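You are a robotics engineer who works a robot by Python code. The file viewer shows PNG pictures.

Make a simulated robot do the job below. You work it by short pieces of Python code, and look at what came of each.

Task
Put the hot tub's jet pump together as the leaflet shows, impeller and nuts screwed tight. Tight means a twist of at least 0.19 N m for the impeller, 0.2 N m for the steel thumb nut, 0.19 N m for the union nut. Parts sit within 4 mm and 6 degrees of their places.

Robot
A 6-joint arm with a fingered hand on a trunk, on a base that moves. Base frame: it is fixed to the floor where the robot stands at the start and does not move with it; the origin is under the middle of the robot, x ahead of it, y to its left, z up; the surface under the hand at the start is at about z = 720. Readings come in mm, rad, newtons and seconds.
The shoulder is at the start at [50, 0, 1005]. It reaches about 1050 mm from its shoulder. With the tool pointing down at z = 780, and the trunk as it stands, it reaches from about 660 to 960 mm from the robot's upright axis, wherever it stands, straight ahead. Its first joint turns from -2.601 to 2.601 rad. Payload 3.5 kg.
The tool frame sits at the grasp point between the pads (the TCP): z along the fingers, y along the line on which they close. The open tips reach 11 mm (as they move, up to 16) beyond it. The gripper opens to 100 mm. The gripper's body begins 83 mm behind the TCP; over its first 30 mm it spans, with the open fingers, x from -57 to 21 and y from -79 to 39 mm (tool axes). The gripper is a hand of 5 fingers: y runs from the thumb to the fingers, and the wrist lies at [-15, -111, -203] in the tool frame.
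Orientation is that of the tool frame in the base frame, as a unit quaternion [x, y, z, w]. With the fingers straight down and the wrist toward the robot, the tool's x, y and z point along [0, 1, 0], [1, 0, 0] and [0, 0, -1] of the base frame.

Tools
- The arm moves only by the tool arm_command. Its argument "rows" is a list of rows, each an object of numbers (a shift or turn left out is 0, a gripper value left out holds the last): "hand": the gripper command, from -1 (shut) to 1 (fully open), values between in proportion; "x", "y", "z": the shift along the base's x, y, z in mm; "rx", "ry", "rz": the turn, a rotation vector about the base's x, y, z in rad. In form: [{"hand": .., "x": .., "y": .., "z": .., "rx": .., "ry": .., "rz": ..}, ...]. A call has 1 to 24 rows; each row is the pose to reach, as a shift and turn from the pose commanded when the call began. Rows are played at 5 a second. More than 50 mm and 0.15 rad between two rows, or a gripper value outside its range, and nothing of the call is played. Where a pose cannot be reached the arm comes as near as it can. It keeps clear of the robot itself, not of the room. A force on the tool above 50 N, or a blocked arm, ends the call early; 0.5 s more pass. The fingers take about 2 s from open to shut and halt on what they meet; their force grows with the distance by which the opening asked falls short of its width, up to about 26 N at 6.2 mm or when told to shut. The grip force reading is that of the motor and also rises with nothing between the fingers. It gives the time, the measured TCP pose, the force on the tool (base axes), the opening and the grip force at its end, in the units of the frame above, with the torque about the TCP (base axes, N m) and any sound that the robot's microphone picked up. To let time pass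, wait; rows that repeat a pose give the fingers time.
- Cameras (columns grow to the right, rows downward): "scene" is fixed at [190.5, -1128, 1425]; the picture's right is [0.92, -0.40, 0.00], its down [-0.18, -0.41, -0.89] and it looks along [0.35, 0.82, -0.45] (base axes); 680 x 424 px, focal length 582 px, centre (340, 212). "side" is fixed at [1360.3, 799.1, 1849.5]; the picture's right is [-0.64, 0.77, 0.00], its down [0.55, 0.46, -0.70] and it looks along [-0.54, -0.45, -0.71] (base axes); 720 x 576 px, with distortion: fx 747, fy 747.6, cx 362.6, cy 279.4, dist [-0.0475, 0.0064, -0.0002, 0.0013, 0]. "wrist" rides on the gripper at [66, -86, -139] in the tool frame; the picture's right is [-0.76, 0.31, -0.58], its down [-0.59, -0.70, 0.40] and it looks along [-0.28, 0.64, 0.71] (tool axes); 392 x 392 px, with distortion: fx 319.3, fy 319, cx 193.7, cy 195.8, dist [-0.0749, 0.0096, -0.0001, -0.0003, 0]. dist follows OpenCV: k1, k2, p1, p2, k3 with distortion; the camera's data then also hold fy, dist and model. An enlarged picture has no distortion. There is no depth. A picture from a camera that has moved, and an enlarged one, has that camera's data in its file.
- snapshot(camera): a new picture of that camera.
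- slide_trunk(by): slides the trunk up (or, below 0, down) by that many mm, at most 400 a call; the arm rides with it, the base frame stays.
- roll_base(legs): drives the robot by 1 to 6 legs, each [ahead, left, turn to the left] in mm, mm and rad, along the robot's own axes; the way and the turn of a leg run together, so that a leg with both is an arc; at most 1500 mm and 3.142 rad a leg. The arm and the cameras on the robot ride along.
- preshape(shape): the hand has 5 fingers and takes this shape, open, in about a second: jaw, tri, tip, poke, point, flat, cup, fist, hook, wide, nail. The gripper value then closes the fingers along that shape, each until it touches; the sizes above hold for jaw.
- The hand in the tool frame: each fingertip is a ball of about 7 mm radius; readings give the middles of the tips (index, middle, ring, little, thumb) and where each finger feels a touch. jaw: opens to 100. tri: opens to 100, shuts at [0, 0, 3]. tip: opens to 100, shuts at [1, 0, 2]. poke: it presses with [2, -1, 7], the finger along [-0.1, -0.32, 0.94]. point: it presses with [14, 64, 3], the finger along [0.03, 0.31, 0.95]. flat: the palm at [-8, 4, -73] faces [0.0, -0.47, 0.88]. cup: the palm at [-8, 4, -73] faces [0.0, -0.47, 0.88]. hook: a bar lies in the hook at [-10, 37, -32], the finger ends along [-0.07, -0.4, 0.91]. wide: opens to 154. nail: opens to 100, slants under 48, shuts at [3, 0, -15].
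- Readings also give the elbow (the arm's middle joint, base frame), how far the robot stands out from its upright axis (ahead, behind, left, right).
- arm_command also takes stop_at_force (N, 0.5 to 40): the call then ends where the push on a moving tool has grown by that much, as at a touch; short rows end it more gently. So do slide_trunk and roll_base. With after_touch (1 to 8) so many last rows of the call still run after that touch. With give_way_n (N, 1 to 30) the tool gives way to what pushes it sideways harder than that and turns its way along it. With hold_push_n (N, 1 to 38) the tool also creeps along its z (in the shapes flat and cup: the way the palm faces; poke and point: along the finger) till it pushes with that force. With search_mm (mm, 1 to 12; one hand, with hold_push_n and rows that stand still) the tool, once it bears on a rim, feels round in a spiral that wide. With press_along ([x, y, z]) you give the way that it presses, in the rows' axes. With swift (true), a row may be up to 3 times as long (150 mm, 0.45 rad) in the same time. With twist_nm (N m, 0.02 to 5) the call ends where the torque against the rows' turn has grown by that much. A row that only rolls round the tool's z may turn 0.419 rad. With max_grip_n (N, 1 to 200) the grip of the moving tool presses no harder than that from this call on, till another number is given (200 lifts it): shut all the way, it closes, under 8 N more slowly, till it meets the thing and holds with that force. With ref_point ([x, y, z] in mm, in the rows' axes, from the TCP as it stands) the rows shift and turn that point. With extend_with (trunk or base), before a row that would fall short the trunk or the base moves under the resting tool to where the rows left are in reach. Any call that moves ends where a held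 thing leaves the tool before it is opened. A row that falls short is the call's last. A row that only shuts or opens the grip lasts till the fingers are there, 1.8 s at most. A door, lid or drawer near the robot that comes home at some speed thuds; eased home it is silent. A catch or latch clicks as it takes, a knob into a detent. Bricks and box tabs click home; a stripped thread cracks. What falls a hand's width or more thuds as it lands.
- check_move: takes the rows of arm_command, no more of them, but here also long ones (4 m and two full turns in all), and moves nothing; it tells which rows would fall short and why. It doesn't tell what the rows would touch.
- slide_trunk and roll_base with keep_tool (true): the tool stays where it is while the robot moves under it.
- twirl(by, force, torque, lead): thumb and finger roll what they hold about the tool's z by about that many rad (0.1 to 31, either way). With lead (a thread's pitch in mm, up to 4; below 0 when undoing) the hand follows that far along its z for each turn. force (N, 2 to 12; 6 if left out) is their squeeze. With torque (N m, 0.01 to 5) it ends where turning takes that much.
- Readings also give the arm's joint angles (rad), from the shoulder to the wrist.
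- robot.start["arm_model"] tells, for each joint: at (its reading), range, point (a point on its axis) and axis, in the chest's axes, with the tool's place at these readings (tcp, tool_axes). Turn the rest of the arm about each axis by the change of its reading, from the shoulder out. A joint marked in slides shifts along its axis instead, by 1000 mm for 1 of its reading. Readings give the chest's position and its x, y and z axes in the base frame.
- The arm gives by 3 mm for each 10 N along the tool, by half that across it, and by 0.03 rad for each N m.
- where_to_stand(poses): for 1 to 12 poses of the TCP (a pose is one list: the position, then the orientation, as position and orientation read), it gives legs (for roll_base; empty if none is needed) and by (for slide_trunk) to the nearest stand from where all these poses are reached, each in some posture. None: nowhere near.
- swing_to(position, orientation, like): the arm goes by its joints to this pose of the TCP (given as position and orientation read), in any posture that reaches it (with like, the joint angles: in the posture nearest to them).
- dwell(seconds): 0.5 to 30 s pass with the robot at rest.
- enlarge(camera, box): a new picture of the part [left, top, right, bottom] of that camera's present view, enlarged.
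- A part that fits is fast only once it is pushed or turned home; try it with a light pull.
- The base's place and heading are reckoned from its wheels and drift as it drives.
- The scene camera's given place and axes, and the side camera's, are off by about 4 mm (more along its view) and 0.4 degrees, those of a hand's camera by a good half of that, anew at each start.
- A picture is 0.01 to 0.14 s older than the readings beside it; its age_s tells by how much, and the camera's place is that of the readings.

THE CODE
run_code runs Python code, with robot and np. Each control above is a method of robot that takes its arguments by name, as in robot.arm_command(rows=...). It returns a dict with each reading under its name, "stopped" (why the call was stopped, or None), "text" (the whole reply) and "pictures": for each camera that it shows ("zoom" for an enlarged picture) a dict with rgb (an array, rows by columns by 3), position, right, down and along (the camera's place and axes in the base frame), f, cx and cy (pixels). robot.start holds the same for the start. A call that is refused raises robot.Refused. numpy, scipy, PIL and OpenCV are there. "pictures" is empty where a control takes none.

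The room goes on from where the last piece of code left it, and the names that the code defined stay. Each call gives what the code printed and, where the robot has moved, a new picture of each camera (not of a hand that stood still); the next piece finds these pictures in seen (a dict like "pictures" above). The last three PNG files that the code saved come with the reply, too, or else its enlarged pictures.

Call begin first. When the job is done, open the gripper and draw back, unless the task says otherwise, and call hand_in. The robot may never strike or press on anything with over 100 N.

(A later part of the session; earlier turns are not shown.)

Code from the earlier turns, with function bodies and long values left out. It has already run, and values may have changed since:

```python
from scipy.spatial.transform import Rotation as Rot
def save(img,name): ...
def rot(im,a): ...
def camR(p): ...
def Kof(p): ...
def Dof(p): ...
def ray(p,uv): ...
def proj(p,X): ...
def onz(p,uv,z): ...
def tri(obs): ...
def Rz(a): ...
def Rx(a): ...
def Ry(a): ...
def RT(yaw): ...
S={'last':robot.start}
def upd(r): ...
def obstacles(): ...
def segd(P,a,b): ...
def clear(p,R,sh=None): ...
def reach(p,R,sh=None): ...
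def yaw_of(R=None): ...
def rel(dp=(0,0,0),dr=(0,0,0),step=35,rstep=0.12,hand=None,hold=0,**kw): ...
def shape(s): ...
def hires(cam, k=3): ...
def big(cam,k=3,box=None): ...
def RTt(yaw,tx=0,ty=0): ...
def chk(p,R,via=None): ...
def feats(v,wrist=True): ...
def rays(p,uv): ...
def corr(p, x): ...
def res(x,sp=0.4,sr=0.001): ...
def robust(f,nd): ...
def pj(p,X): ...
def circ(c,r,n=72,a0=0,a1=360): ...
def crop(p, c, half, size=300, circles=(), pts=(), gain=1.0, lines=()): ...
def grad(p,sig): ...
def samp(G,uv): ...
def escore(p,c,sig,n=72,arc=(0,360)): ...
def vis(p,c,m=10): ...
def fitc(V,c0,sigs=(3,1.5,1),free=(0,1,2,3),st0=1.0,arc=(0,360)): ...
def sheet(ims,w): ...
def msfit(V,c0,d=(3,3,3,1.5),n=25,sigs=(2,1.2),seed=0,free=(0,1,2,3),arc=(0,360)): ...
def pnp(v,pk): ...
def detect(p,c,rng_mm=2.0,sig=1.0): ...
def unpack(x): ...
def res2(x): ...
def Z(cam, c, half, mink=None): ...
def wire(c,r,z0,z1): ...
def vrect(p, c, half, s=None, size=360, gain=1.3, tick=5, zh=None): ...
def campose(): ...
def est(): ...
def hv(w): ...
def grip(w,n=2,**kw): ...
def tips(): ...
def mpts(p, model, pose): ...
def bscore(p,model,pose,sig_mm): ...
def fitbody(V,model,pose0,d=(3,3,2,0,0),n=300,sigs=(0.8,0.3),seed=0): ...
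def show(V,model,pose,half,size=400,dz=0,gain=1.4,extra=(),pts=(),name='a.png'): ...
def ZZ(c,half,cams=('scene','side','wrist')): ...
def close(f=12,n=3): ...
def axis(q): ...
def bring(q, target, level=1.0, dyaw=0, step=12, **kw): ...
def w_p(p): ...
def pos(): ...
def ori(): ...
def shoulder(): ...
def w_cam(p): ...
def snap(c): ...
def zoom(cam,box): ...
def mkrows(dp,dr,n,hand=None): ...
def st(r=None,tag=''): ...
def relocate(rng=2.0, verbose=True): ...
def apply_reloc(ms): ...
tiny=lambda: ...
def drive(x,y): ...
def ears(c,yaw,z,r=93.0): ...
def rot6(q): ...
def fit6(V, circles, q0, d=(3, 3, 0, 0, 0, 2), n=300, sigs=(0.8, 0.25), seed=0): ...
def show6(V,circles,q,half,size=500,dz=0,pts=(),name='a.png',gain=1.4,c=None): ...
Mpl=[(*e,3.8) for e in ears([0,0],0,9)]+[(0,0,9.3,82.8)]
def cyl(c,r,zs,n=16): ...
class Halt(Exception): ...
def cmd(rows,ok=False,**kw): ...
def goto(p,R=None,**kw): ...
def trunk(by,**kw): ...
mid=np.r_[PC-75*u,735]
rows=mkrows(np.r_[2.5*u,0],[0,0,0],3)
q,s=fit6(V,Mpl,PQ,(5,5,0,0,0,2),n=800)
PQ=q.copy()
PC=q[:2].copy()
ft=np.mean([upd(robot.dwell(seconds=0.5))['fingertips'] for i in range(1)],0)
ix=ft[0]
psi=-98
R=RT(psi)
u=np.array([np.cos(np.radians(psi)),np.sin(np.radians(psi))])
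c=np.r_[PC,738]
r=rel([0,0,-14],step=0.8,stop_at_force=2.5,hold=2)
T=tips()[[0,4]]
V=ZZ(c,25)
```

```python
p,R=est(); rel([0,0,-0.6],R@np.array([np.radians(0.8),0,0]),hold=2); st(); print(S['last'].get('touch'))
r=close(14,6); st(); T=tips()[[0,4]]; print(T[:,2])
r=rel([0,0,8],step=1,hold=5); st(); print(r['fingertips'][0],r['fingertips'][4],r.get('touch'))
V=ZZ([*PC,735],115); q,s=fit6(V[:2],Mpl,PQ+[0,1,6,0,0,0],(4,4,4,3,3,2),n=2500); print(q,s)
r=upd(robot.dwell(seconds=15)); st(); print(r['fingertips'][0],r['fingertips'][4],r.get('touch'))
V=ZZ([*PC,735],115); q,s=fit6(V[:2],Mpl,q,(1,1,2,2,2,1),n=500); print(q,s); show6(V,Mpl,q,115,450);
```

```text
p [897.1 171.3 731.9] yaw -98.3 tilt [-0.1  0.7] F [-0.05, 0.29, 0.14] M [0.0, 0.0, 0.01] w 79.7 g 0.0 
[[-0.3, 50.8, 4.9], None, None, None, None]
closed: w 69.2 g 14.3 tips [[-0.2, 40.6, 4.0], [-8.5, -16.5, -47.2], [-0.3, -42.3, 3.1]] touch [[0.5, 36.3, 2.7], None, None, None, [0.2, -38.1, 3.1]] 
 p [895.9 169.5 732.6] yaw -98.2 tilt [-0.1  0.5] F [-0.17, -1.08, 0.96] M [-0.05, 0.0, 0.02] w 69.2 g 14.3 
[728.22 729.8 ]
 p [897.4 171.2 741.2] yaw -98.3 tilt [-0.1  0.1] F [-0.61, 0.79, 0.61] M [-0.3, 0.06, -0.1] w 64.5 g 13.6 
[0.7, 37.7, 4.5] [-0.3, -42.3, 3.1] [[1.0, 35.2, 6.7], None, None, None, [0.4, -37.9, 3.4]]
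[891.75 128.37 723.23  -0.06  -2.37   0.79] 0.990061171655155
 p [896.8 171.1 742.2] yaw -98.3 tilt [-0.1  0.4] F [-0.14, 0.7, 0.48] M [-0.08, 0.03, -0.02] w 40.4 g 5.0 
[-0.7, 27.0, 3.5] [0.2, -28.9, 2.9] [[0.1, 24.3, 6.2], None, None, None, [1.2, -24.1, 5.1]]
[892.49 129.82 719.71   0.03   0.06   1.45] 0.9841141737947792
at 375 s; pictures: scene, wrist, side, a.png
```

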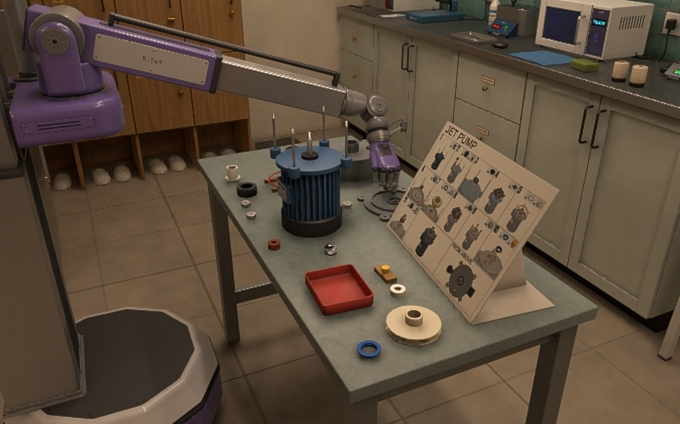

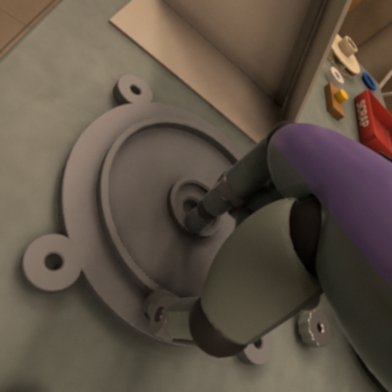

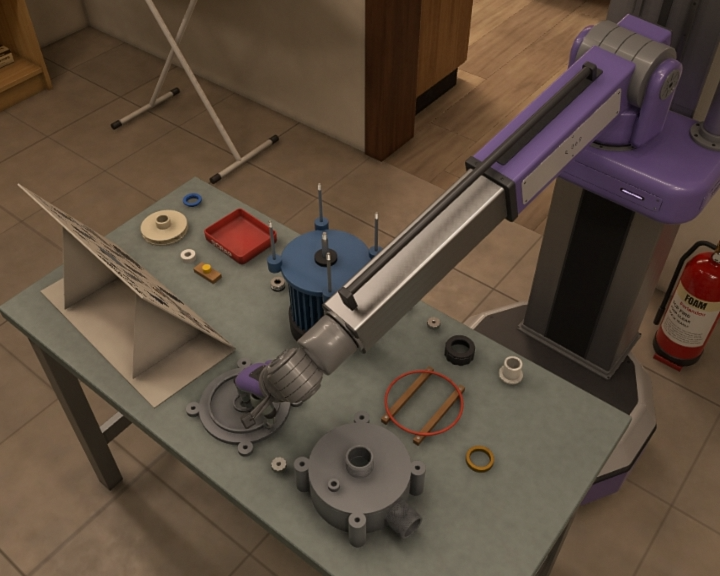

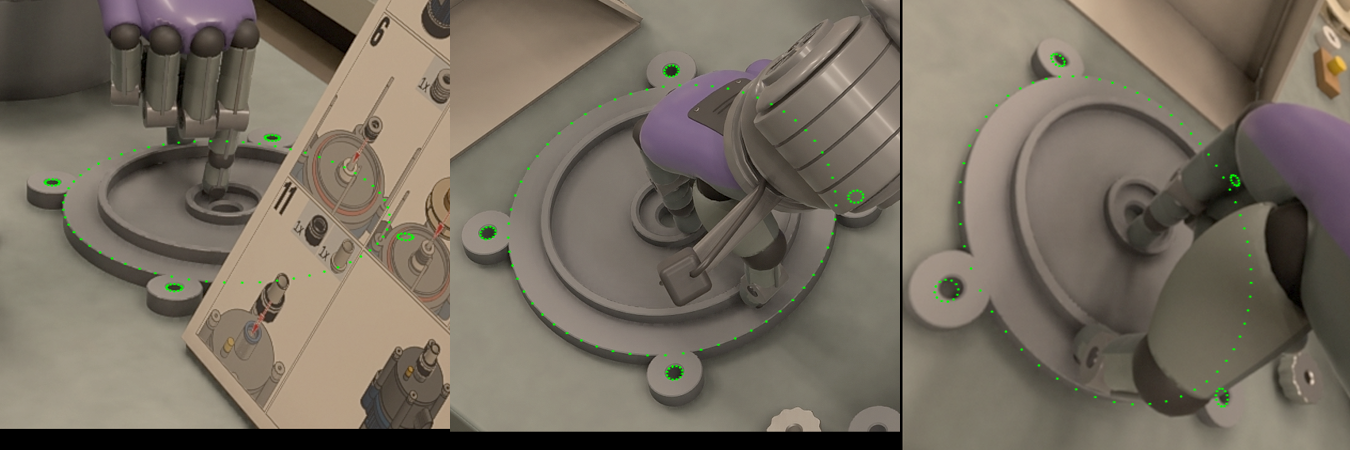

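```python
r=grip(50,2,ok=True); st(); rel([0,0,45],step=10); goto([890,215,830],-92); shape('tri'); r=grip(100,max_grip_n=200); print(r['fingertips']); r=grip(86); print(r['fingertips'])
V=ZZ([*PC,730],115,('scene','side')); q,s=fit6(V,Mpl,[892.5,129.8,719.8,0,0,1.4],(4,4,0,0,0,2),n=800); print(q,s); assert s>0.85; PQ=q.copy(); PC=q[:2].copy()
psi=-90+PQ[5]-5; R=RT(psi)@Rx(0.3)@Ry(-8); u=np.array([np.cos(np.radians(psi)),np.sin(np.radians(psi))])
offG=np.array([0,-1.0,3.0]); mid=np.r_[PC,738]
print(clear(mid-R@offG,R),reach(mid-R@offG,R))
goto(mid+[0,0,45]-R@offG,R,step=20); goto(mid+[0,0,10]-R@offG,R,step=10); st()
r=rel([0,0,-14],step=0.8,stop_at_force=1.8,hold=2); st(); T=tips()[[0,1,4]]; print(T[:,2],np.linalg.norm(T[:,:2]-PC,axis=1),r.get('touch'))
rel([0,0,0.3]); r=grip(100,4); st(); T=tips()[[0,1,4]]; print(T[:,2],np.linalg.norm(T[:,:2]-PC,axis=1),[r['fingertips'][i] for i in (0,1,4)],r.get('touch'))
save(np.hstack([crop(Z(k,mid,75),mid,75,450,pts=T,gain=1.5) for k in ('scene','side','wrist')]),'a.png')
```

```text
p [897.9 172.3 741.3] yaw -98.3 tilt [-0.2  0.4] F [-0.33, -0.04, 0.73] M [0.0, 0.0, 0.02] w 53.7 g 0.0 
[[9.2, 54.9, 0.0], [-8.3, 56.6, 4.1], [-23.9, -17.5, -41.7], [-33.2, -16.2, -48.9], [-0.2, -58.1, 2.9]]
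[[8.9, 48.8, 1.4], [-9.0, 51.0, 4.5], [-23.7, -15.8, -41.3], [-33.2, -16.2, -48.9], [-0.1, -49.3, 2.8]]
[892.48 129.79 719.8    0.     0.     1.48] 0.9959277162038578
39.56847682012031 {'ext': 817, 'elev': -17, 'j6': 78}
 p [892.8 129.8 752. ] yaw -93.7 tilt [-7.9  0.8] F [-0.4, 0.5, 0.1] M [0.01, -0.03, 0.01] w 86.4 g 0.0 
 p [891.8 130.3 741.8] yaw -93.7 tilt [-8.   0.9] F [-1.1, -0.2, 0.6] M [0.09, -0.02, -0.04] w 86.4 g 0.0 stopped in row 15: the force on the tool changed by as much as was asked; the commanded pose now lies on the row's line, as far along as the tool got
[737.92 737.3  739.14] [49.73 51.91 50.69] [None, None, None, None, [2.9, -55.5, 12.2]]
 p [891.4 129.1 743.1] yaw -93.7 tilt [-8.   0.9] F [0.05, -0.02, 1.44] M [0.12, -0.04, -0.04] w 97.9 g 0.0 
[740.79 739.72 739.99] [54.77 56.68 52.27] [[8.5, 54.3, 0.2], [-8.8, 56.0, 3.7], [-1.0, -52.1, 3.1]] [[12.8, 60.3, 5.2], [-10.5, 62.0, 7.3], None, None, [2.8, -59.1, 5.7]]
at 394 s; pictures: scene, wrist, side, a.png
```

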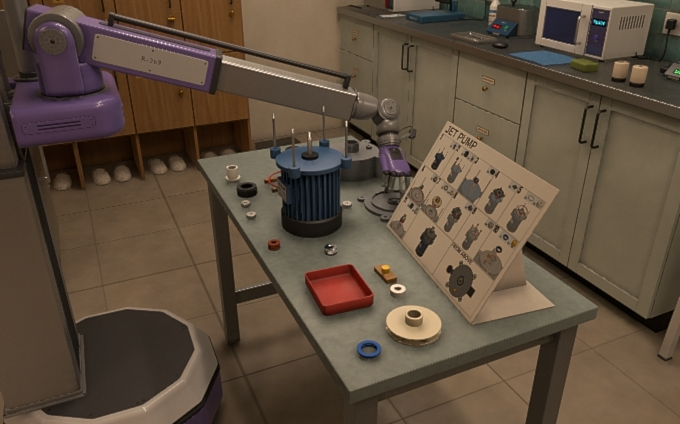

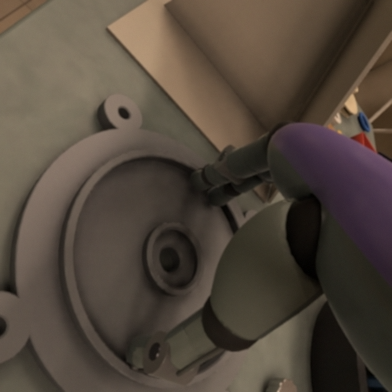

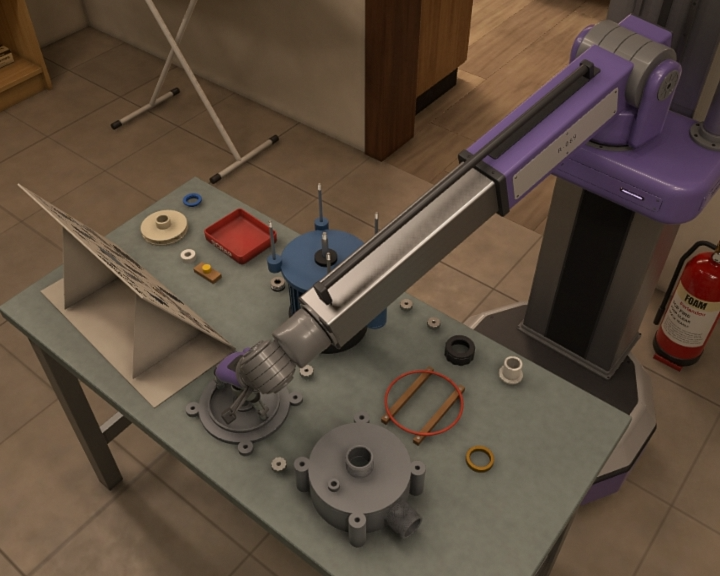

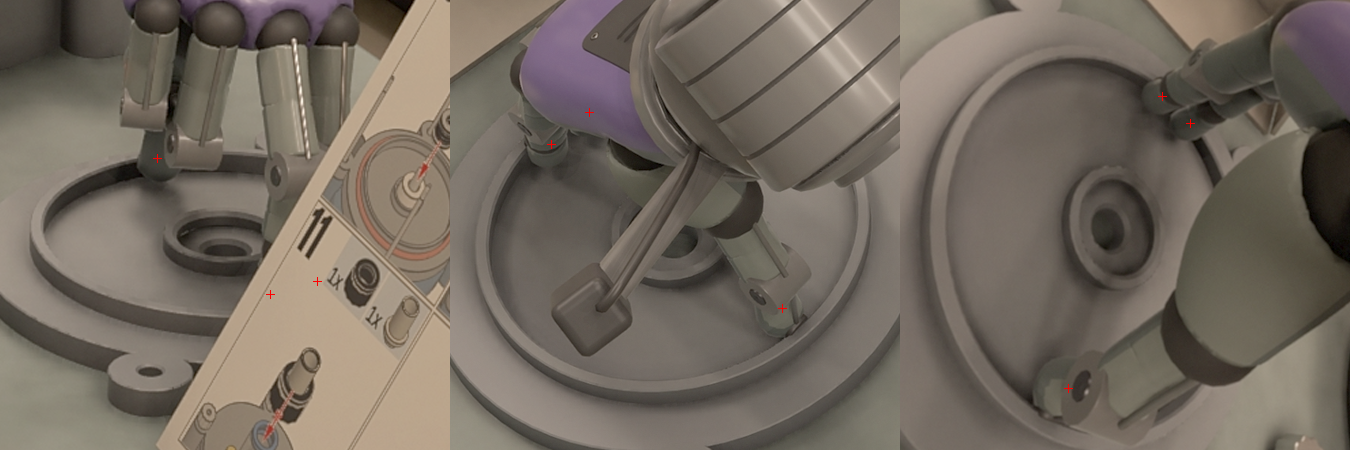

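```python
for i in range(4):
    r=rel([0,0,1.5],hold=4); st(); print([r['fingertips'][i] for i in (0,1,4)],r.get('touch'))
V=ZZ([*PC,735],115); q,s=fit6(V[:2],Mpl,PQ+[0,0,2,0,0,0],(3,3,3,2,2,1),n=2000); print(q,s); show6(V,Mpl,q,115,450);
```

```text
p [892.3 128.8 743.8] yaw -93.7 tilt [-8.   0.9] F [0.09, 0.63, 0.34] M [0.02, 0.04, 0.02] w 97.9 g 0.1 
[[9.0, 56.7, -1.2], [-9.1, 57.9, 3.3], [-1.3, -51.3, 3.6]] [None, [-12.5, 63.2, 8.2], None, None, [3.4, -58.4, 6.4]]
 p [894.2 129.5 744.1] yaw -93.7 tilt [-8.   0.9] F [-0.26, -0.36, -0.5] M [0.04, -0.04, 0.06] w 98.0 g 0.1 
[[8.7, 56.0, 0.2], [-9.1, 57.9, 3.3], [-0.9, -52.4, 3.5]] [None, [-12.6, 62.4, 9.2], None, None, [2.9, -58.3, 8.3]]
 p [892.9 129.4 746.3] yaw -93.7 tilt [-7.9  0.9] F [-0.03, -0.07, -1.88] M [0.13, -0.01, 0.06] w 98.0 g 0.1 
[[8.7, 56.0, 0.2], [-7.6, 57.6, 3.8], [-0.3, -52.6, 2.9]] [None, [-12.1, 61.7, 9.5], None, None, [4.1, -59.3, 8.9]]
 p [891.8 130.5 747.8] yaw -93.7 tilt [-8.   0.8] F [0.06, 0.11, -0.65] M [0.03, 0.0, 0.02] w 100.1 g 0.0 
[[8.7, 56.0, 0.2], [-8.8, 57.0, 4.3], [1.6, -59.3, 3.0]] [None, None, None, None, [2.3, -58.6, 9.9]]
[891.49 126.42 719.84  -0.14  -0.01   2.56] 0.9167325383924434
at 400 s; pictures: scene, wrist, side, a.png
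```

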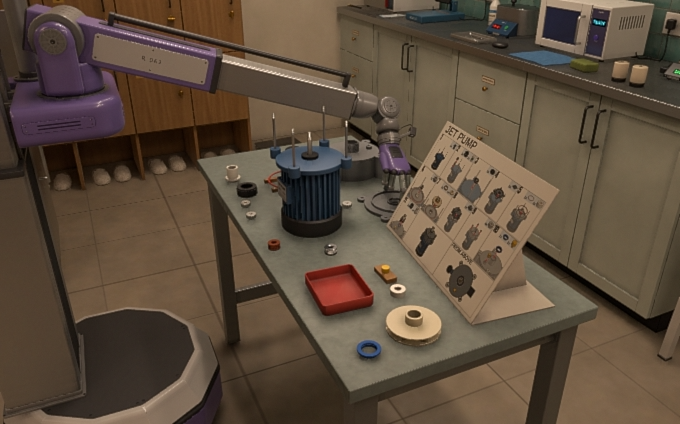

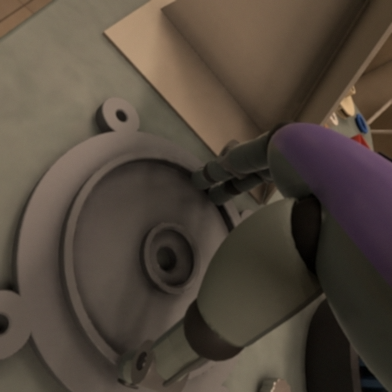

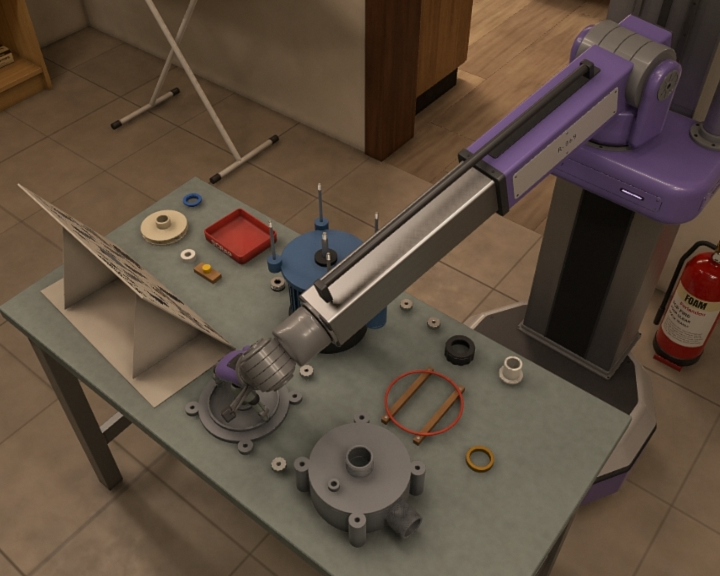

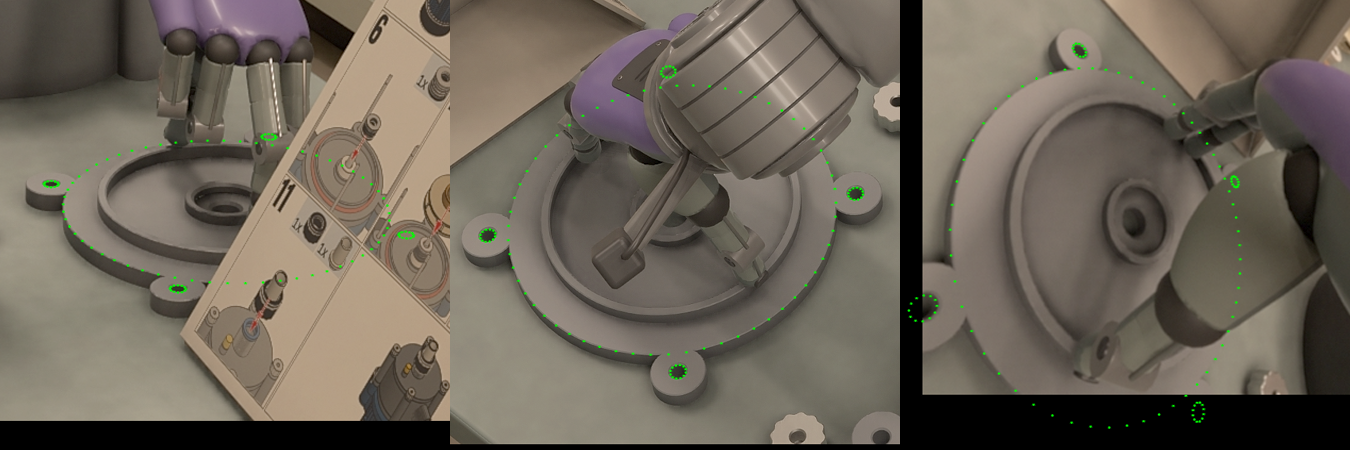

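```python
r=grip(88); rel([0,0,50],step=10); goto([890,200,830],-92); shape('wide')
for h in [0.55,0.45,0.35,0.25,0.1]:
    r=cmd([dict(hand=h)]*2); print(h,r['gripper_width'],r['fingertips'])
V=ZZ([*PC,730],115,('scene','side')); q,s=fit6(V,Mpl,[891.5,126.4,719.8,0,0,2.5],(3,3,0,0,0,2),n=600); print(q,s); assert s>0.85; PQ=q.copy(); PC=q[:2].copy()
trunk(-25,keep_tool=True)
psi=-96; R=RT(psi)@Rx(1.0)@Ry(-3); u=np.array([np.cos(np.radians(psi)),np.sin(np.radians(psi))])
offG=np.array([-9,0,3.0]); mid=np.r_[PC,738]
print(clear(mid-R@offG,R),reach(mid-R@offG,R))
goto(mid+[0,0,45]-R@offG,R,step=20); goto(mid+[0,0,10]-R@offG,R,step=10); st()
r=rel([0,0,-14],step=0.8,stop_at_force=1.8,hold=2); st(); T=tips(); print(T[:,2],np.linalg.norm(T[:,:2]-PC,axis=1),r.get('touch'))
for h in [0.27,0.4]:
    r=cmd([dict(hand=h)]*6,hold_push_n=2,press_along=[0,0,-1]); st(); T=tips(); print(T[:,2],np.linalg.norm(T[:,:2]-PC,axis=1),r['fingertips'],r.get('touch'))
save(np.hstack([crop(Z(k,mid,75),mid,75,450,pts=T,gain=1.5) for k in ('scene','side','wrist')]),'a.png')
```

```text
0.55 119.5 [[5.7, 65.2, -4.3], [-11.1, 65.5, -2.2], [-27.3, 67.0, -5.2], [-43.1, 62.3, -27.0], [0.2, -66.4, -1.5]]
0.45 110.6 [[5.9, 60.3, -2.6], [-11.6, 63.0, 1.0], [-26.5, 63.6, -2.2], [-42.7, 59.5, -23.9], [-0.5, -62.2, 0.0]]
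0.35 103.8 [[6.5, 58.2, -1.4], [-11.0, 59.8, 2.2], [-27.3, 60.3, -0.1], [-43.1, 56.0, -22.1], [0.3, -59.9, 2.1]]
0.25 98.7 [[5.8, 53.8, -0.2], [-10.3, 54.9, 4.1], [-26.9, 56.1, 1.0], [-42.6, 53.5, -19.4], [0.4, -55.9, 2.7]]
0.1 88.7 [[5.4, 52.7, 1.1], [-11.4, 47.9, 3.8], [-26.8, 49.2, 0.9], [-43.2, 47.4, -17.7], [-0.1, -50.8, 3.5]]
[890.71 121.03 719.8    0.     0.     2.65] 0.9655097205540795
30.722663533659755 {'ext': 804, 'elev': -15, 'j6': 76}
 p [899.1 120.1 749.2] yaw -95.6 tilt [-3.   1.3] F [0.6, 0.1, -0.4] M [-0.01, -0.04, 0.0] w 85.0 g 0.0 
 p [899.9 120.2 740.7] yaw -95.7 tilt [-3.   1.3] F [-0.8, 0.2, 0.9] M [-0.02, 0.01, -0.02] w 84.8 g 0.1 stopped in row 15: the force on the tool changed by as much as was asked; the commanded pose now lies on the row's line, as far along as the tool got
[737.28 736.55 741.16 759.95 738.05] [51.53 48.72 52.67 57.44 51.92] [None, [-6.6, 54.3, 10.4], None, None, None]
 p [900.7 119.2 742.3] yaw -95.8 tilt [-2.9  1.1] F [0.45, 1.13, 3.2] M [-0.16, 0.1, -0.05] w 91.9 g 0.0 
[738.85 739.06 741.9  763.74 739.22] [51.66 52.31 58.54 62.04 47.65] [[5.6, 49.6, 2.7], [-10.9, 52.5, 3.3], [-26.3, 56.3, 1.2], [-42.5, 53.2, -19.8], [0.4, -46.4, 3.8]] [None, None, [-27.8, 61.5, 4.9], None, None]
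 p [901.3 120.7 742.9] yaw -95.8 tilt [-2.8  1.1] F [-0.59, -0.45, 2.39] M [0.13, 0.01, 0.04] w 111.8 g 0.1 
[741.36 739.68 745.6  767.13 739.29] [55.95 57.19 63.28 65.34 52.66] [[6.2, 53.6, 0.2], [-11.4, 57.3, 2.7], [-27.0, 61.1, -2.5], [-43.1, 56.9, -23.2], [-0.2, -51.6, 4.0]] [[10.7, 59.8, 4.9], [-10.9, 62.2, 6.5], None, None, [2.5, -58.3, 6.5]]
at 424 s; pictures: scene, wrist, side, a.png
```

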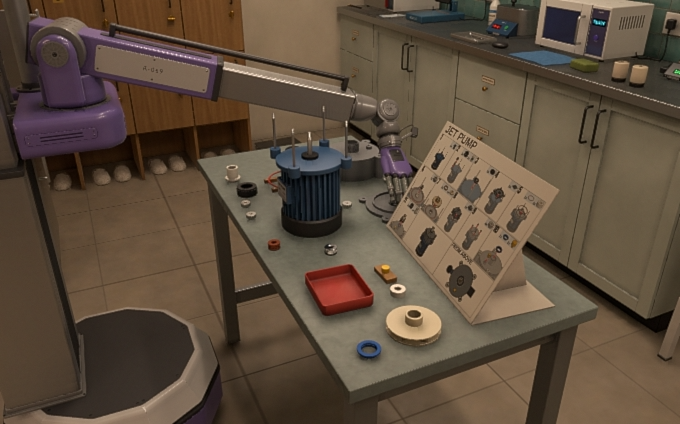

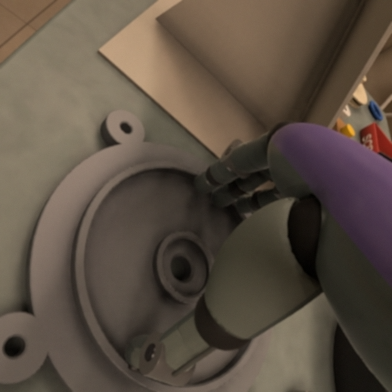

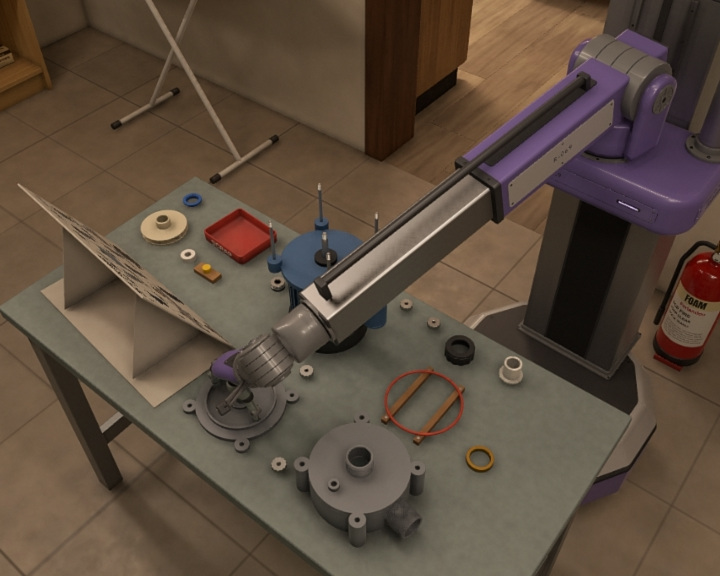

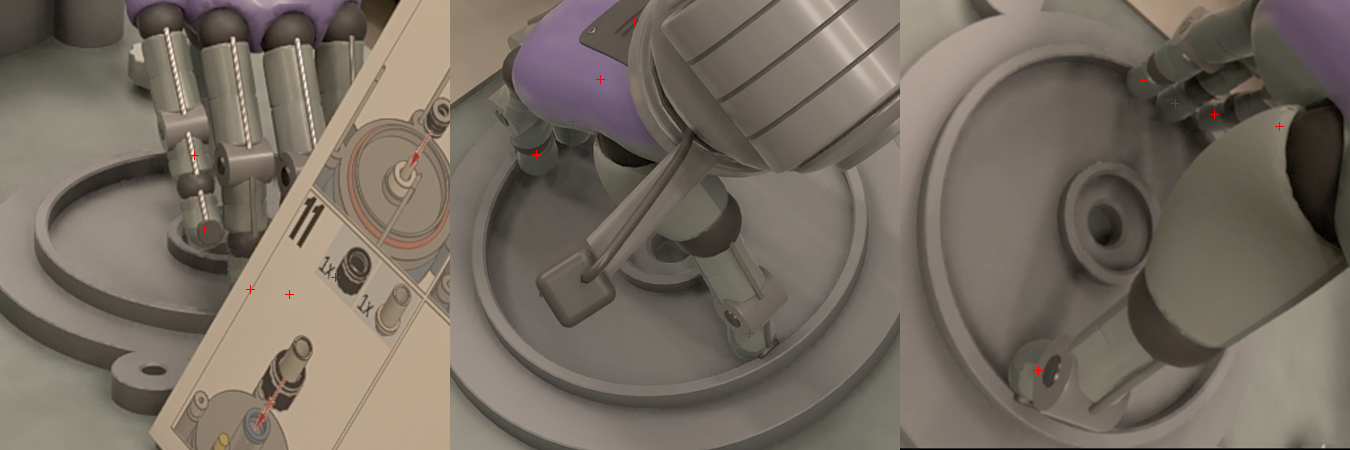

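```python
r=cmd([dict(hand=0.5)]*6,hold_push_n=3,press_along=[0,0,-1]); st(); T=tips(); print(T[:,2],np.linalg.norm(T[:,:2]-PC,axis=1),r['fingertips'],r.get('touch'))
for i in range(5):
    r=rel([0,0,1.5],hold=4); st(); print([r['fingertips'][i] for i in (0,1,4)],r.get('touch'))
V=ZZ([*PC,735],115); q,s=fit6(V[:2],Mpl,PQ+[0,0,2,0,0,0],(4,4,3,2,2,1),n=2500); print(q,s); show6(V,Mpl,q,115,450);
```

```text
p [901.5 120.3 742.8] yaw -95.8 tilt [-2.8  0.9] F [-0.38, -0.17, 1.89] M [-0.03, 0.03, -0.02] w 114.1 g 0.1 
[747.03 740.92 746.67 770.76 741.44] [63.6  56.62 67.   67.75 54.48] [[5.6, 61.5, -5.5], [-11.3, 56.8, 1.5], [-28.1, 64.9, -3.5], [-43.8, 59.8, -26.8], [-0.3, -53.3, 1.5]] [None, [-7.7, 61.7, 4.9], None, None, [2.9, -60.3, 6.3]]
 p [900.9 122.1 742.3] yaw -95.7 tilt [-2.9  0.1] F [-0.11, -1.0, 1.54] M [-0.37, 0.09, 0.02] w 116.2 g 0.1 
[[6.4, 62.4, -4.0], [-10.0, 53.6, 2.4], [1.1, -55.0, 3.4]] [None, [-14.9, 58.4, 7.3], None, None, [4.0, -64.6, 8.2]]
 p [900.3 120.7 744.5] yaw -95.8 tilt [-2.8  0.5] F [0.33, 0.03, 0.35] M [-0.26, 0.07, 0.01] w 116.2 g 0.1 
[[6.4, 62.4, -4.0], [-11.5, 54.1, 2.1], [0.5, -54.5, 4.4]] [None, [-7.3, 59.5, 7.8], None, None, [2.9, -62.7, 6.5]]
 p [901.  120.1 746.5] yaw -95.7 tilt [-2.8  0.9] F [-0.11, -0.4, -0.11] M [-0.04, 0.0, 0.02] w 117.3 g 0.1 
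[[6.4, 62.4, -4.0], [-11.9, 65.8, -1.2], [0.4, -65.4, -0.8]] None
 p [899.6 120.5 746.9] yaw -95.6 tilt [-2.9  0.9] F [-0.25, -0.08, 0.11] M [0.02, 0.0, 0.01] w 114.3 g 0.0 
[[6.4, 62.4, -4.0], [-11.9, 65.8, -1.2], [-0.4, -65.3, -0.3]] None
 p [900.2 119.6 749.9] yaw -95.6 tilt [-2.9  0.9] F [-0.26, 0.19, 0.01] M [0.03, 0.0, 0.02] w 114.3 g 0.0 
[[6.4, 62.4, -4.0], [-11.9, 65.8, -1.2], [-0.4, -65.3, -0.3]] None
[888.58 122.29 723.88   1.41   0.35   2.32] 0.5858012912255668
at 433 s; pictures: scene, wrist, side, a.png
```

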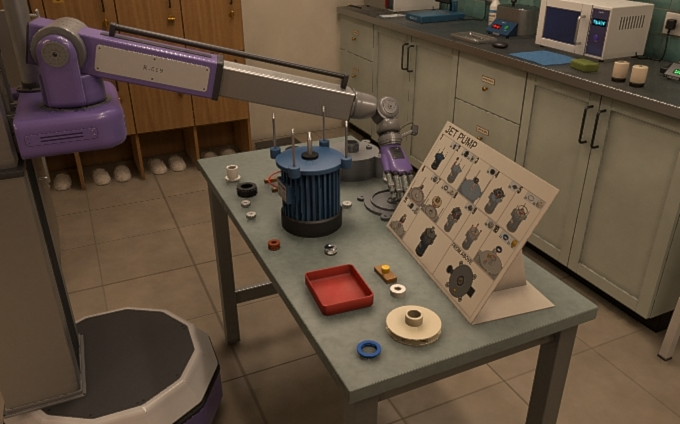

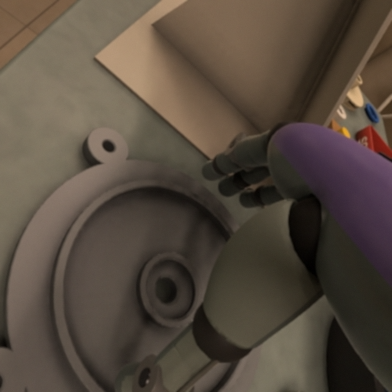

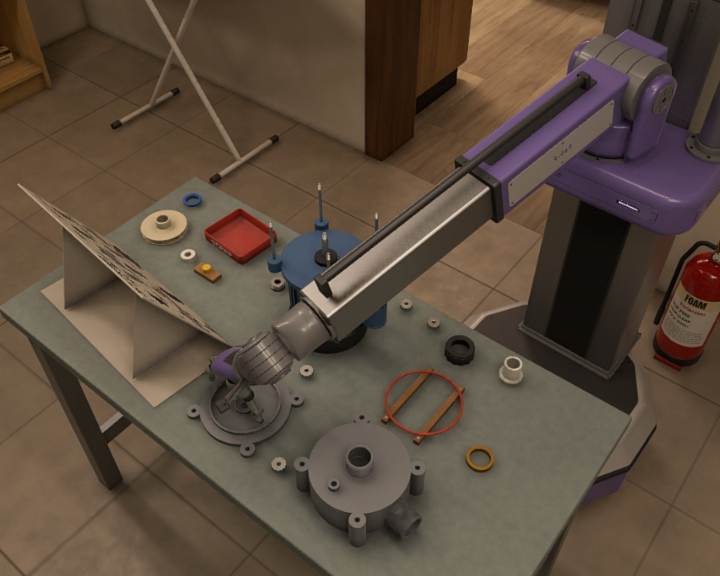

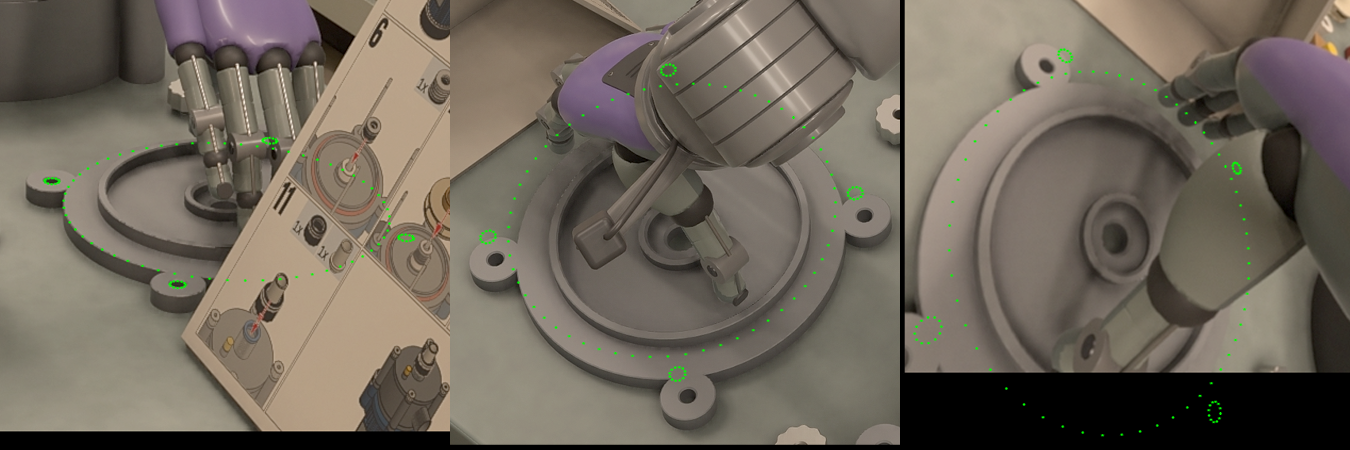

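```python
rel([0,0,50],step=10); goto([890,210,830],-92); shape('tip'); r=grip(90,max_grip_n=200); r=grip(80); print(r['fingertips'])
V=ZZ([895,130,730],120,('scene','side')); q,s=fit6(V,Mpl,[895,130,719.8,0,0,2.3],(7,7,0,0,0,3),n=2500); print(q,s); assert s>0.85; PQ=q.copy(); PC=q[:2].copy()
ix=np.array([0.3,45.7,2.5])
psi=-96; R=RT(psi); u=np.array([np.cos(np.radians(psi)),np.sin(np.radians(psi))])
goto(np.r_[PC-0.7*u,775]-R@ix,R,step=20); goto(np.r_[PC-0.7*u,744]-R@ix,R,step=10); st()
T=tips()[[0,4]]; print(T, np.linalg.norm(T[:,:2]-PC,axis=1))
c=np.r_[PC,738]; V=ZZ(c,25)
save(np.hstack([crop(v,c,25,450,[(*PC,728.3,7.5),(*(PC-0.7*u),T[0,2]-1,6.6)],pts=T,gain=1.6) for v in V]),'a.png')
```

```text
[[-0.1, 45.8, 2.4], [-9.8, -11.0, -32.4], [-24.3, -17.0, -40.8], [-32.8, -16.4, -49.4], [0.8, -47.4, 2.6]]
[894.05 133.47 719.8    0.     0.     2.82] 1.0150643394145789
 p [898.5 178.8 747.9] yaw -96.0 tilt [0.  0.1] F [0.0, 0.6, -0.2] M [-0.02, 0.01, 0.0] w 78.5 g 0.0 
[[894.26 133.28 744.25]
 [904.88 225.88 744.23]] [ 0.28 93.04]
at 443 s; pictures: scene, wrist, side, a.png
```

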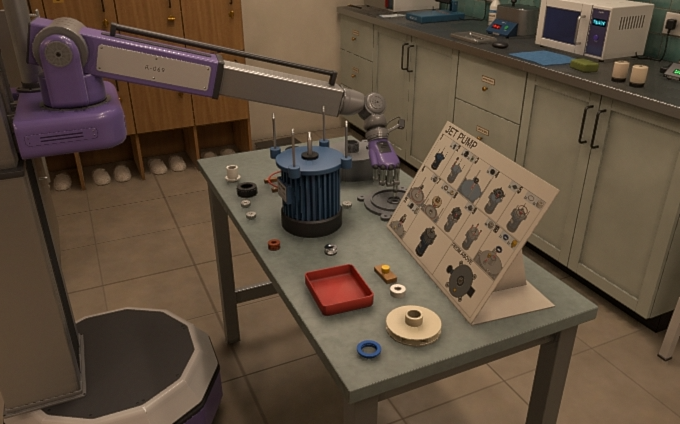

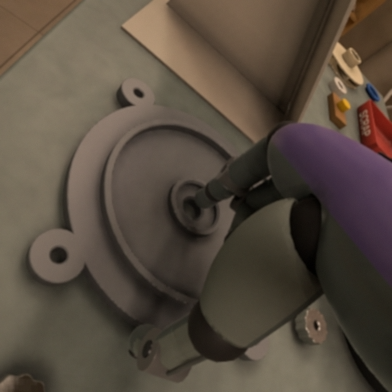

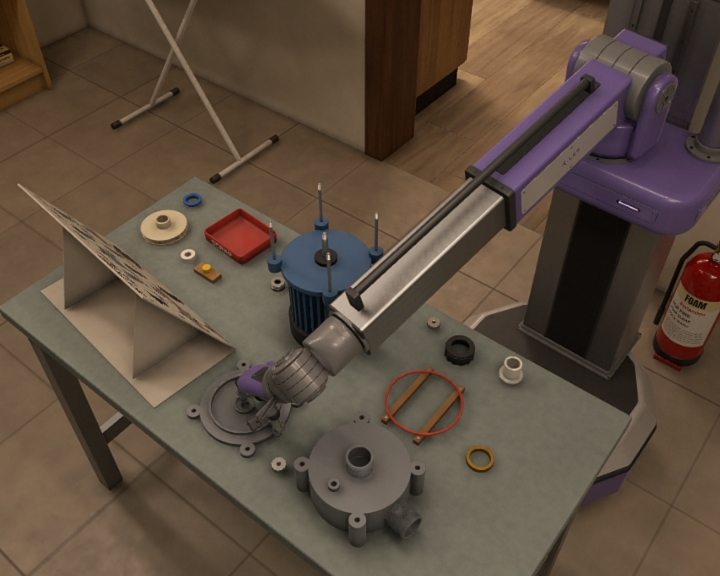

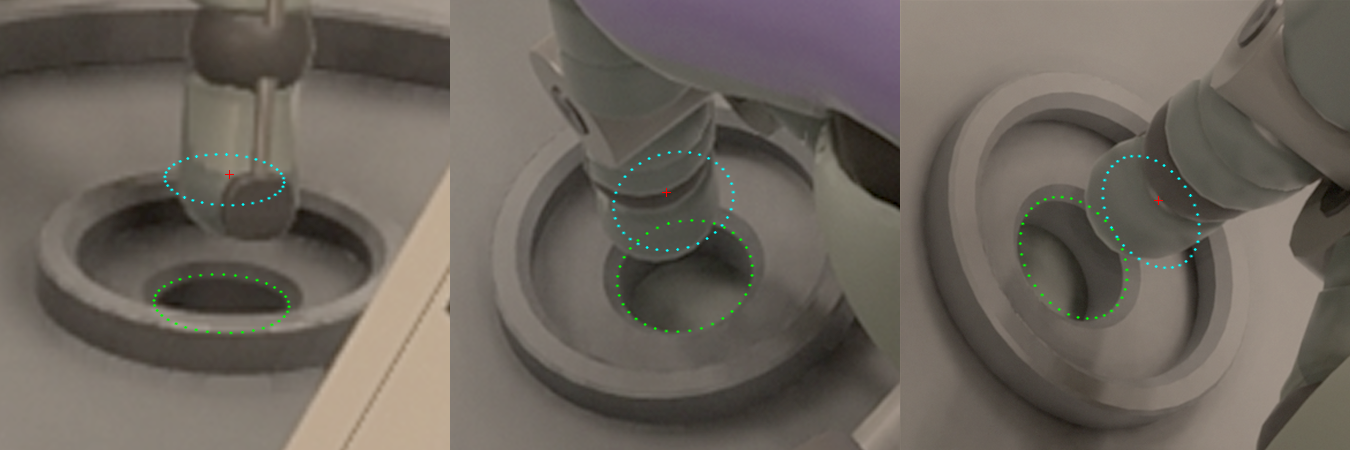

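```python
def tt(r): print('   tips',r['fingertips'][0],r['fingertips'][4],'touch',[t for t in (r.get('touch') or []) if t],'z',tips()[[0,4],2].round(1))
def about(pt_tool,dr_tool,extra=(0,0,0),n=6,hold=2,**kw):
    p,R=est(); dr=R@np.array(dr_tool,float); a=R@np.array(pt_tool,float); rows=[]
    for i in range(1,n+1):
        f=i/n; rows+=mkrows(a-Rot.from_rotvec(dr*f).apply(a)+np.array(extra)*f,dr*f,1)
    return cmd(rows+[rows[-1]]*hold,**kw)
rel([-1.3,1.2,-4],step=3); r=rel([0,0,-14],step=0.8,stop_at_force=2.5,hold=2); st(); tt(r)
r=about([0,-47,3],[np.radians(0.5),0,0],n=2); r=cmd([dict()]*4,hold_push_n=2.5); st(); tt(r)
r=cmd([dict(hand=-1)]*6,max_grip_n=16,hold_push_n=3); st(); tt(r)
for i in range(3):
    r=about([0,41,4],[np.radians(2),0,0],n=5); st(); tt(r)
V=ZZ([*PC,735],115); q,s=fit6(V[:2],Mpl,PQ+[0,1,3,0,-2,0],(4,4,3,2,3,2),n=3000); print(q,s); show6(V,Mpl,q,115,450);
```

```text
p [898.5 180.1 732.4] yaw -96.2 tilt [-0.1  0.1] F [-0.6, -0.6, 0.3] M [0.0, -0.01, -0.02] w 80.3 g 0.0 stopped in row 17: the force on the tool changed by as much as was asked; the commanded pose now lies on the row's line, as far along as the tool got
   tips [-0.5, 46.9, 1.9] [-0.2, -47.8, 1.7] touch [[2.6, 41.2, 3.4]] z [729.1 729.4]
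 p [897.9 180.3 732.1] yaw -96.0 tilt [0.1 0.7] F [-0.25, -0.2, 1.59] M [0.15, -0.02, -0.04] w 79.8 g 0.1 
   tips [-0.5, 46.9, 1.9] [1.4, -47.5, 2.9] touch [[5.0, -50.7, 12.2]] z [728.1 728.3]
 p [898.  180.6 732.6] yaw -96.0 tilt [0.  0.5] F [0.21, 0.88, 3.29] M [0.0, 0.01, -0.02] w 70.2 g 16.1 
   tips [0.5, 42.4, 3.5] [0.0, -40.1, 3.2] touch [[0.0, 39.0, 2.7], [0.6, -35.8, 4.4]] z [728.3 729.2]
 p [897.8 180.1 732.5] yaw -96.2 tilt [-0.   1.8] F [0.55, 1.6, 3.27] M [-0.32, 0.02, 0.0] w 69.7 g 15.8 
   tips [0.5, 42.4, 3.5] [0.5, -41.2, 2.9] touch [[0.5, 38.8, 2.9], [0.2, -36.0, 3.1]] z [726.8 730.1]
 p [898.4 179.2 732.2] yaw -96.0 tilt [0.3 4. ] F [0.08, 0.5, 0.22] M [-0.26, 0.05, -0.01] w 69.1 g 16.3 
   tips [0.5, 42.4, 3.5] [0.1, -39.7, 3.1] touch [[-0.2, 37.6, 1.4], [0.7, -35.6, 2.6]] z [726.2 732.2]
 p [898.6 179.7 734.6] yaw -96.1 tilt [0.5 6.2] F [-0.52, 0.03, -0.12] M [-0.2, 0.05, 0.0] w 69.1 g 16.0 
   tips [0.5, 42.4, 3.5] [0.4, -41.0, 3.4] touch [[0.6, 37.5, 0.4], [-0.3, -35.8, 3.2]] z [726.2 735.4]
[894.32 134.24 722.14  -0.12  -1.45   3.01] 1.066334562161102
at 458 s; pictures: scene, wrist, side, a.png
```

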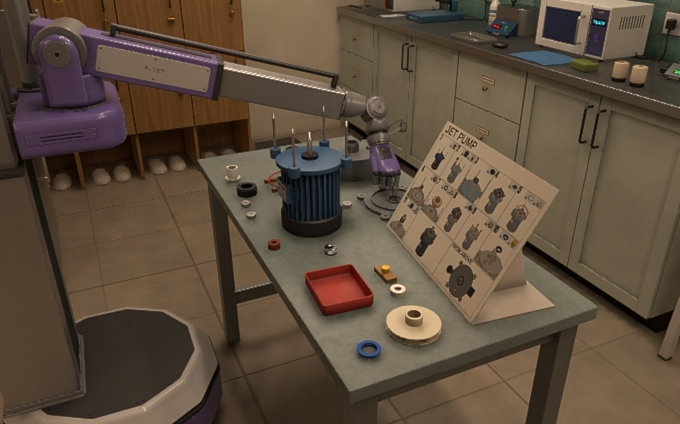

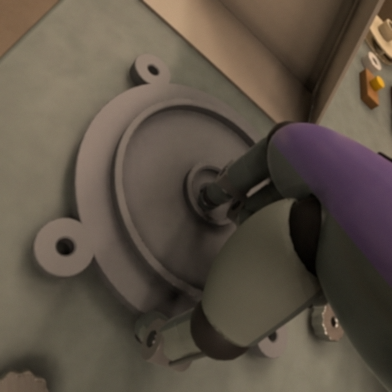

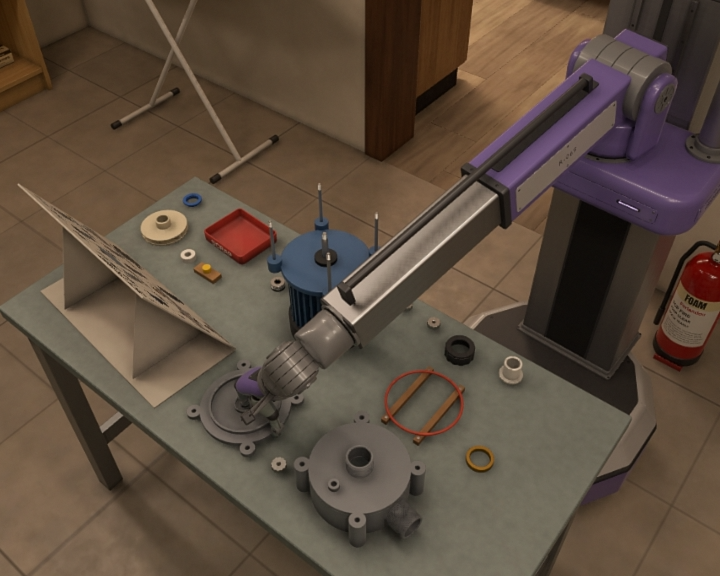

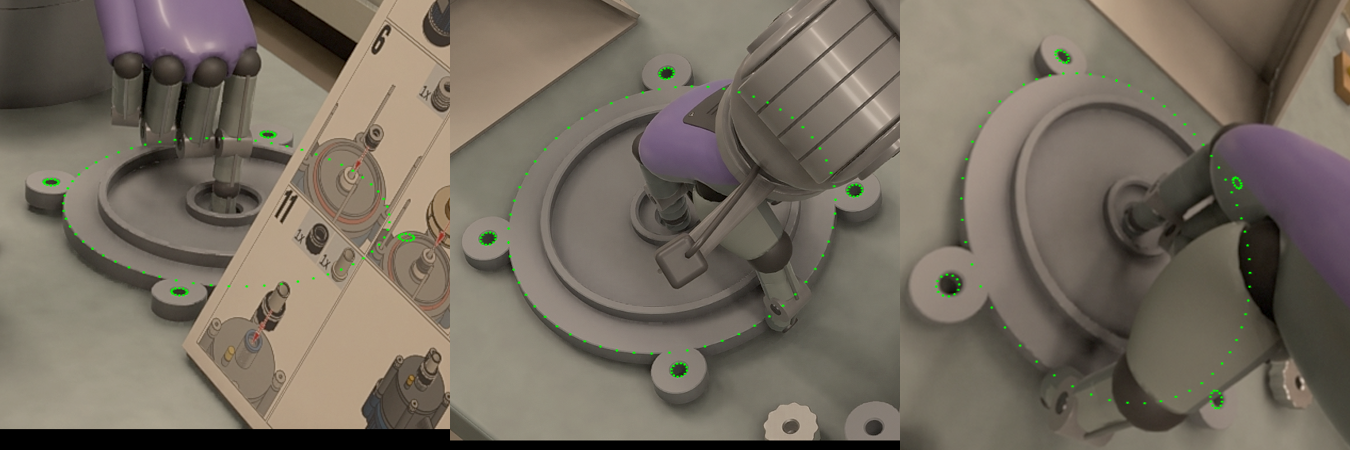

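```python
for i in range(3):
    r=about([0,41,4],[np.radians(-2),0,0],extra=[0,0,0.5],n=5); st(); tt(r)
V=ZZ([*PC,735],115,('scene','side')); q,s=fit6(V,Mpl,q+[0,0,0,0,2,0],(2,2,2,2,3,1),n=1500); print(q,s)
r=cmd([dict(hand=-1)]*3,max_grip_n=20); st(); tt(r)
r=rel([0,0,7],step=1,hold=5); st(); tt(r)
V=ZZ([*PC,735],115,('scene','side')); q,s=fit6(V,Mpl,q+[0,0,6,0,0,0],(2,2,3,3,3,1),n=2500); print(q,s)
for i in range(2):
    r=upd(robot.dwell(seconds=6)); st(); tt(r)
    V=ZZ([*PC,735],115,('scene','side')); q,s=fit6(V,Mpl,q,(1,1,2,2,2,1),n=600); print(q,s)
show6(V,Mpl,q,115,500);
```

```text
p [898.2 180.4 732. ] yaw -96.2 tilt [0.3 4.6] F [-0.08, 0.0, -1.77] M [-0.04, -0.01, 0.01] w 69.0 g 16.6 
   tips [0.5, 42.4, 3.5] [-0.3, -39.3, 3.2] touch [[0.1, 38.6, -0.4], [0.3, -34.2, 2.7]] z [725.5 732.3]
 p [897.4 179.9 733. ] yaw -95.9 tilt [-0.1  3.1] F [-0.12, 0.32, -2.77] M [0.06, -0.01, -0.02] w 68.3 g 15.4 
   tips [-0.2, 41.8, 2.8] [1.1, -41.5, 3.2] touch [[-0.3, 38.0, 0.8], [0.5, -36.1, 2.9]] z [726.8 730.9]
 p [897.6 180.1 732.6] yaw -96.2 tilt [0.1 1.1] F [0.63, 0.14, -0.34] M [0.23, -0.04, 0.0] w 68.2 g 15.7 
   tips [-0.2, 41.8, 2.8] [1.1, -41.5, 3.2] touch [[0.3, 38.1, -0.1], [-0.8, -36.4, 3.1]] z [727.4 728.5]
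[894.19 135.04 721.05  -0.06   1.01   3.27] 0.9987632051808233
 p [898.  179.9 730.1] yaw -96.0 tilt [-0.1  1.2] F [-0.63, 0.05, 0.39] M [0.28, -0.05, 0.02] w 68.1 g 19.6 
   tips [-0.2, 41.8, 2.8] [1.1, -41.5, 3.2] touch [[0.4, 38.2, 1.2], [0.4, -35.2, 3.1]] z [726.3 727.5]
 p [897.6 180.4 739. ] yaw -96.2 tilt [0.  0.8] F [-0.05, 0.09, -3.22] M [0.12, 0.01, -0.02] w 67.0 g 19.8 
   tips [-0.2, 41.8, 2.8] [1.1, -41.5, 3.2] touch [[-0.2, 37.9, 1.9], [0.5, -36.4, 3.8]] z [734.6 735.3]
[893.64 134.8  728.01   0.9    1.07   2.53] 0.9720930494202713
 p [897.5 180.4 739. ] yaw -96.2 tilt [0.  0.8] F [0.01, 0.06, -3.33] M [0.13, 0.01, 0.02] w 68.1 g 20.4 
   tips [0.6, 41.8, 3.4] [0.2, -39.6, 2.9] touch [[-0.1, 38.3, 1.8], [-0.7, -34.7, 2.9]] z [733.9 735.6]
[894.16 134.22 727.97   0.58   1.11   3.15] 0.9605012782523253
 p [897.5 180.4 739. ] yaw -96.2 tilt [0.  0.8] F [-0.04, -0.05, -3.13] M [0.16, -0.04, -0.01] w 68.5 g 19.9 
   tips [0.5, 42.8, 2.4] [0.3, -39.4, 3.5] touch [[0.3, 39.8, 1.8], [-0.7, -34.5, 3.3]] z [734.9 735. ]
[893.9  133.32 727.74   0.17   0.98   3.22] 0.963463835224576
at 477 s; pictures: scene, wrist, side, a.png
```

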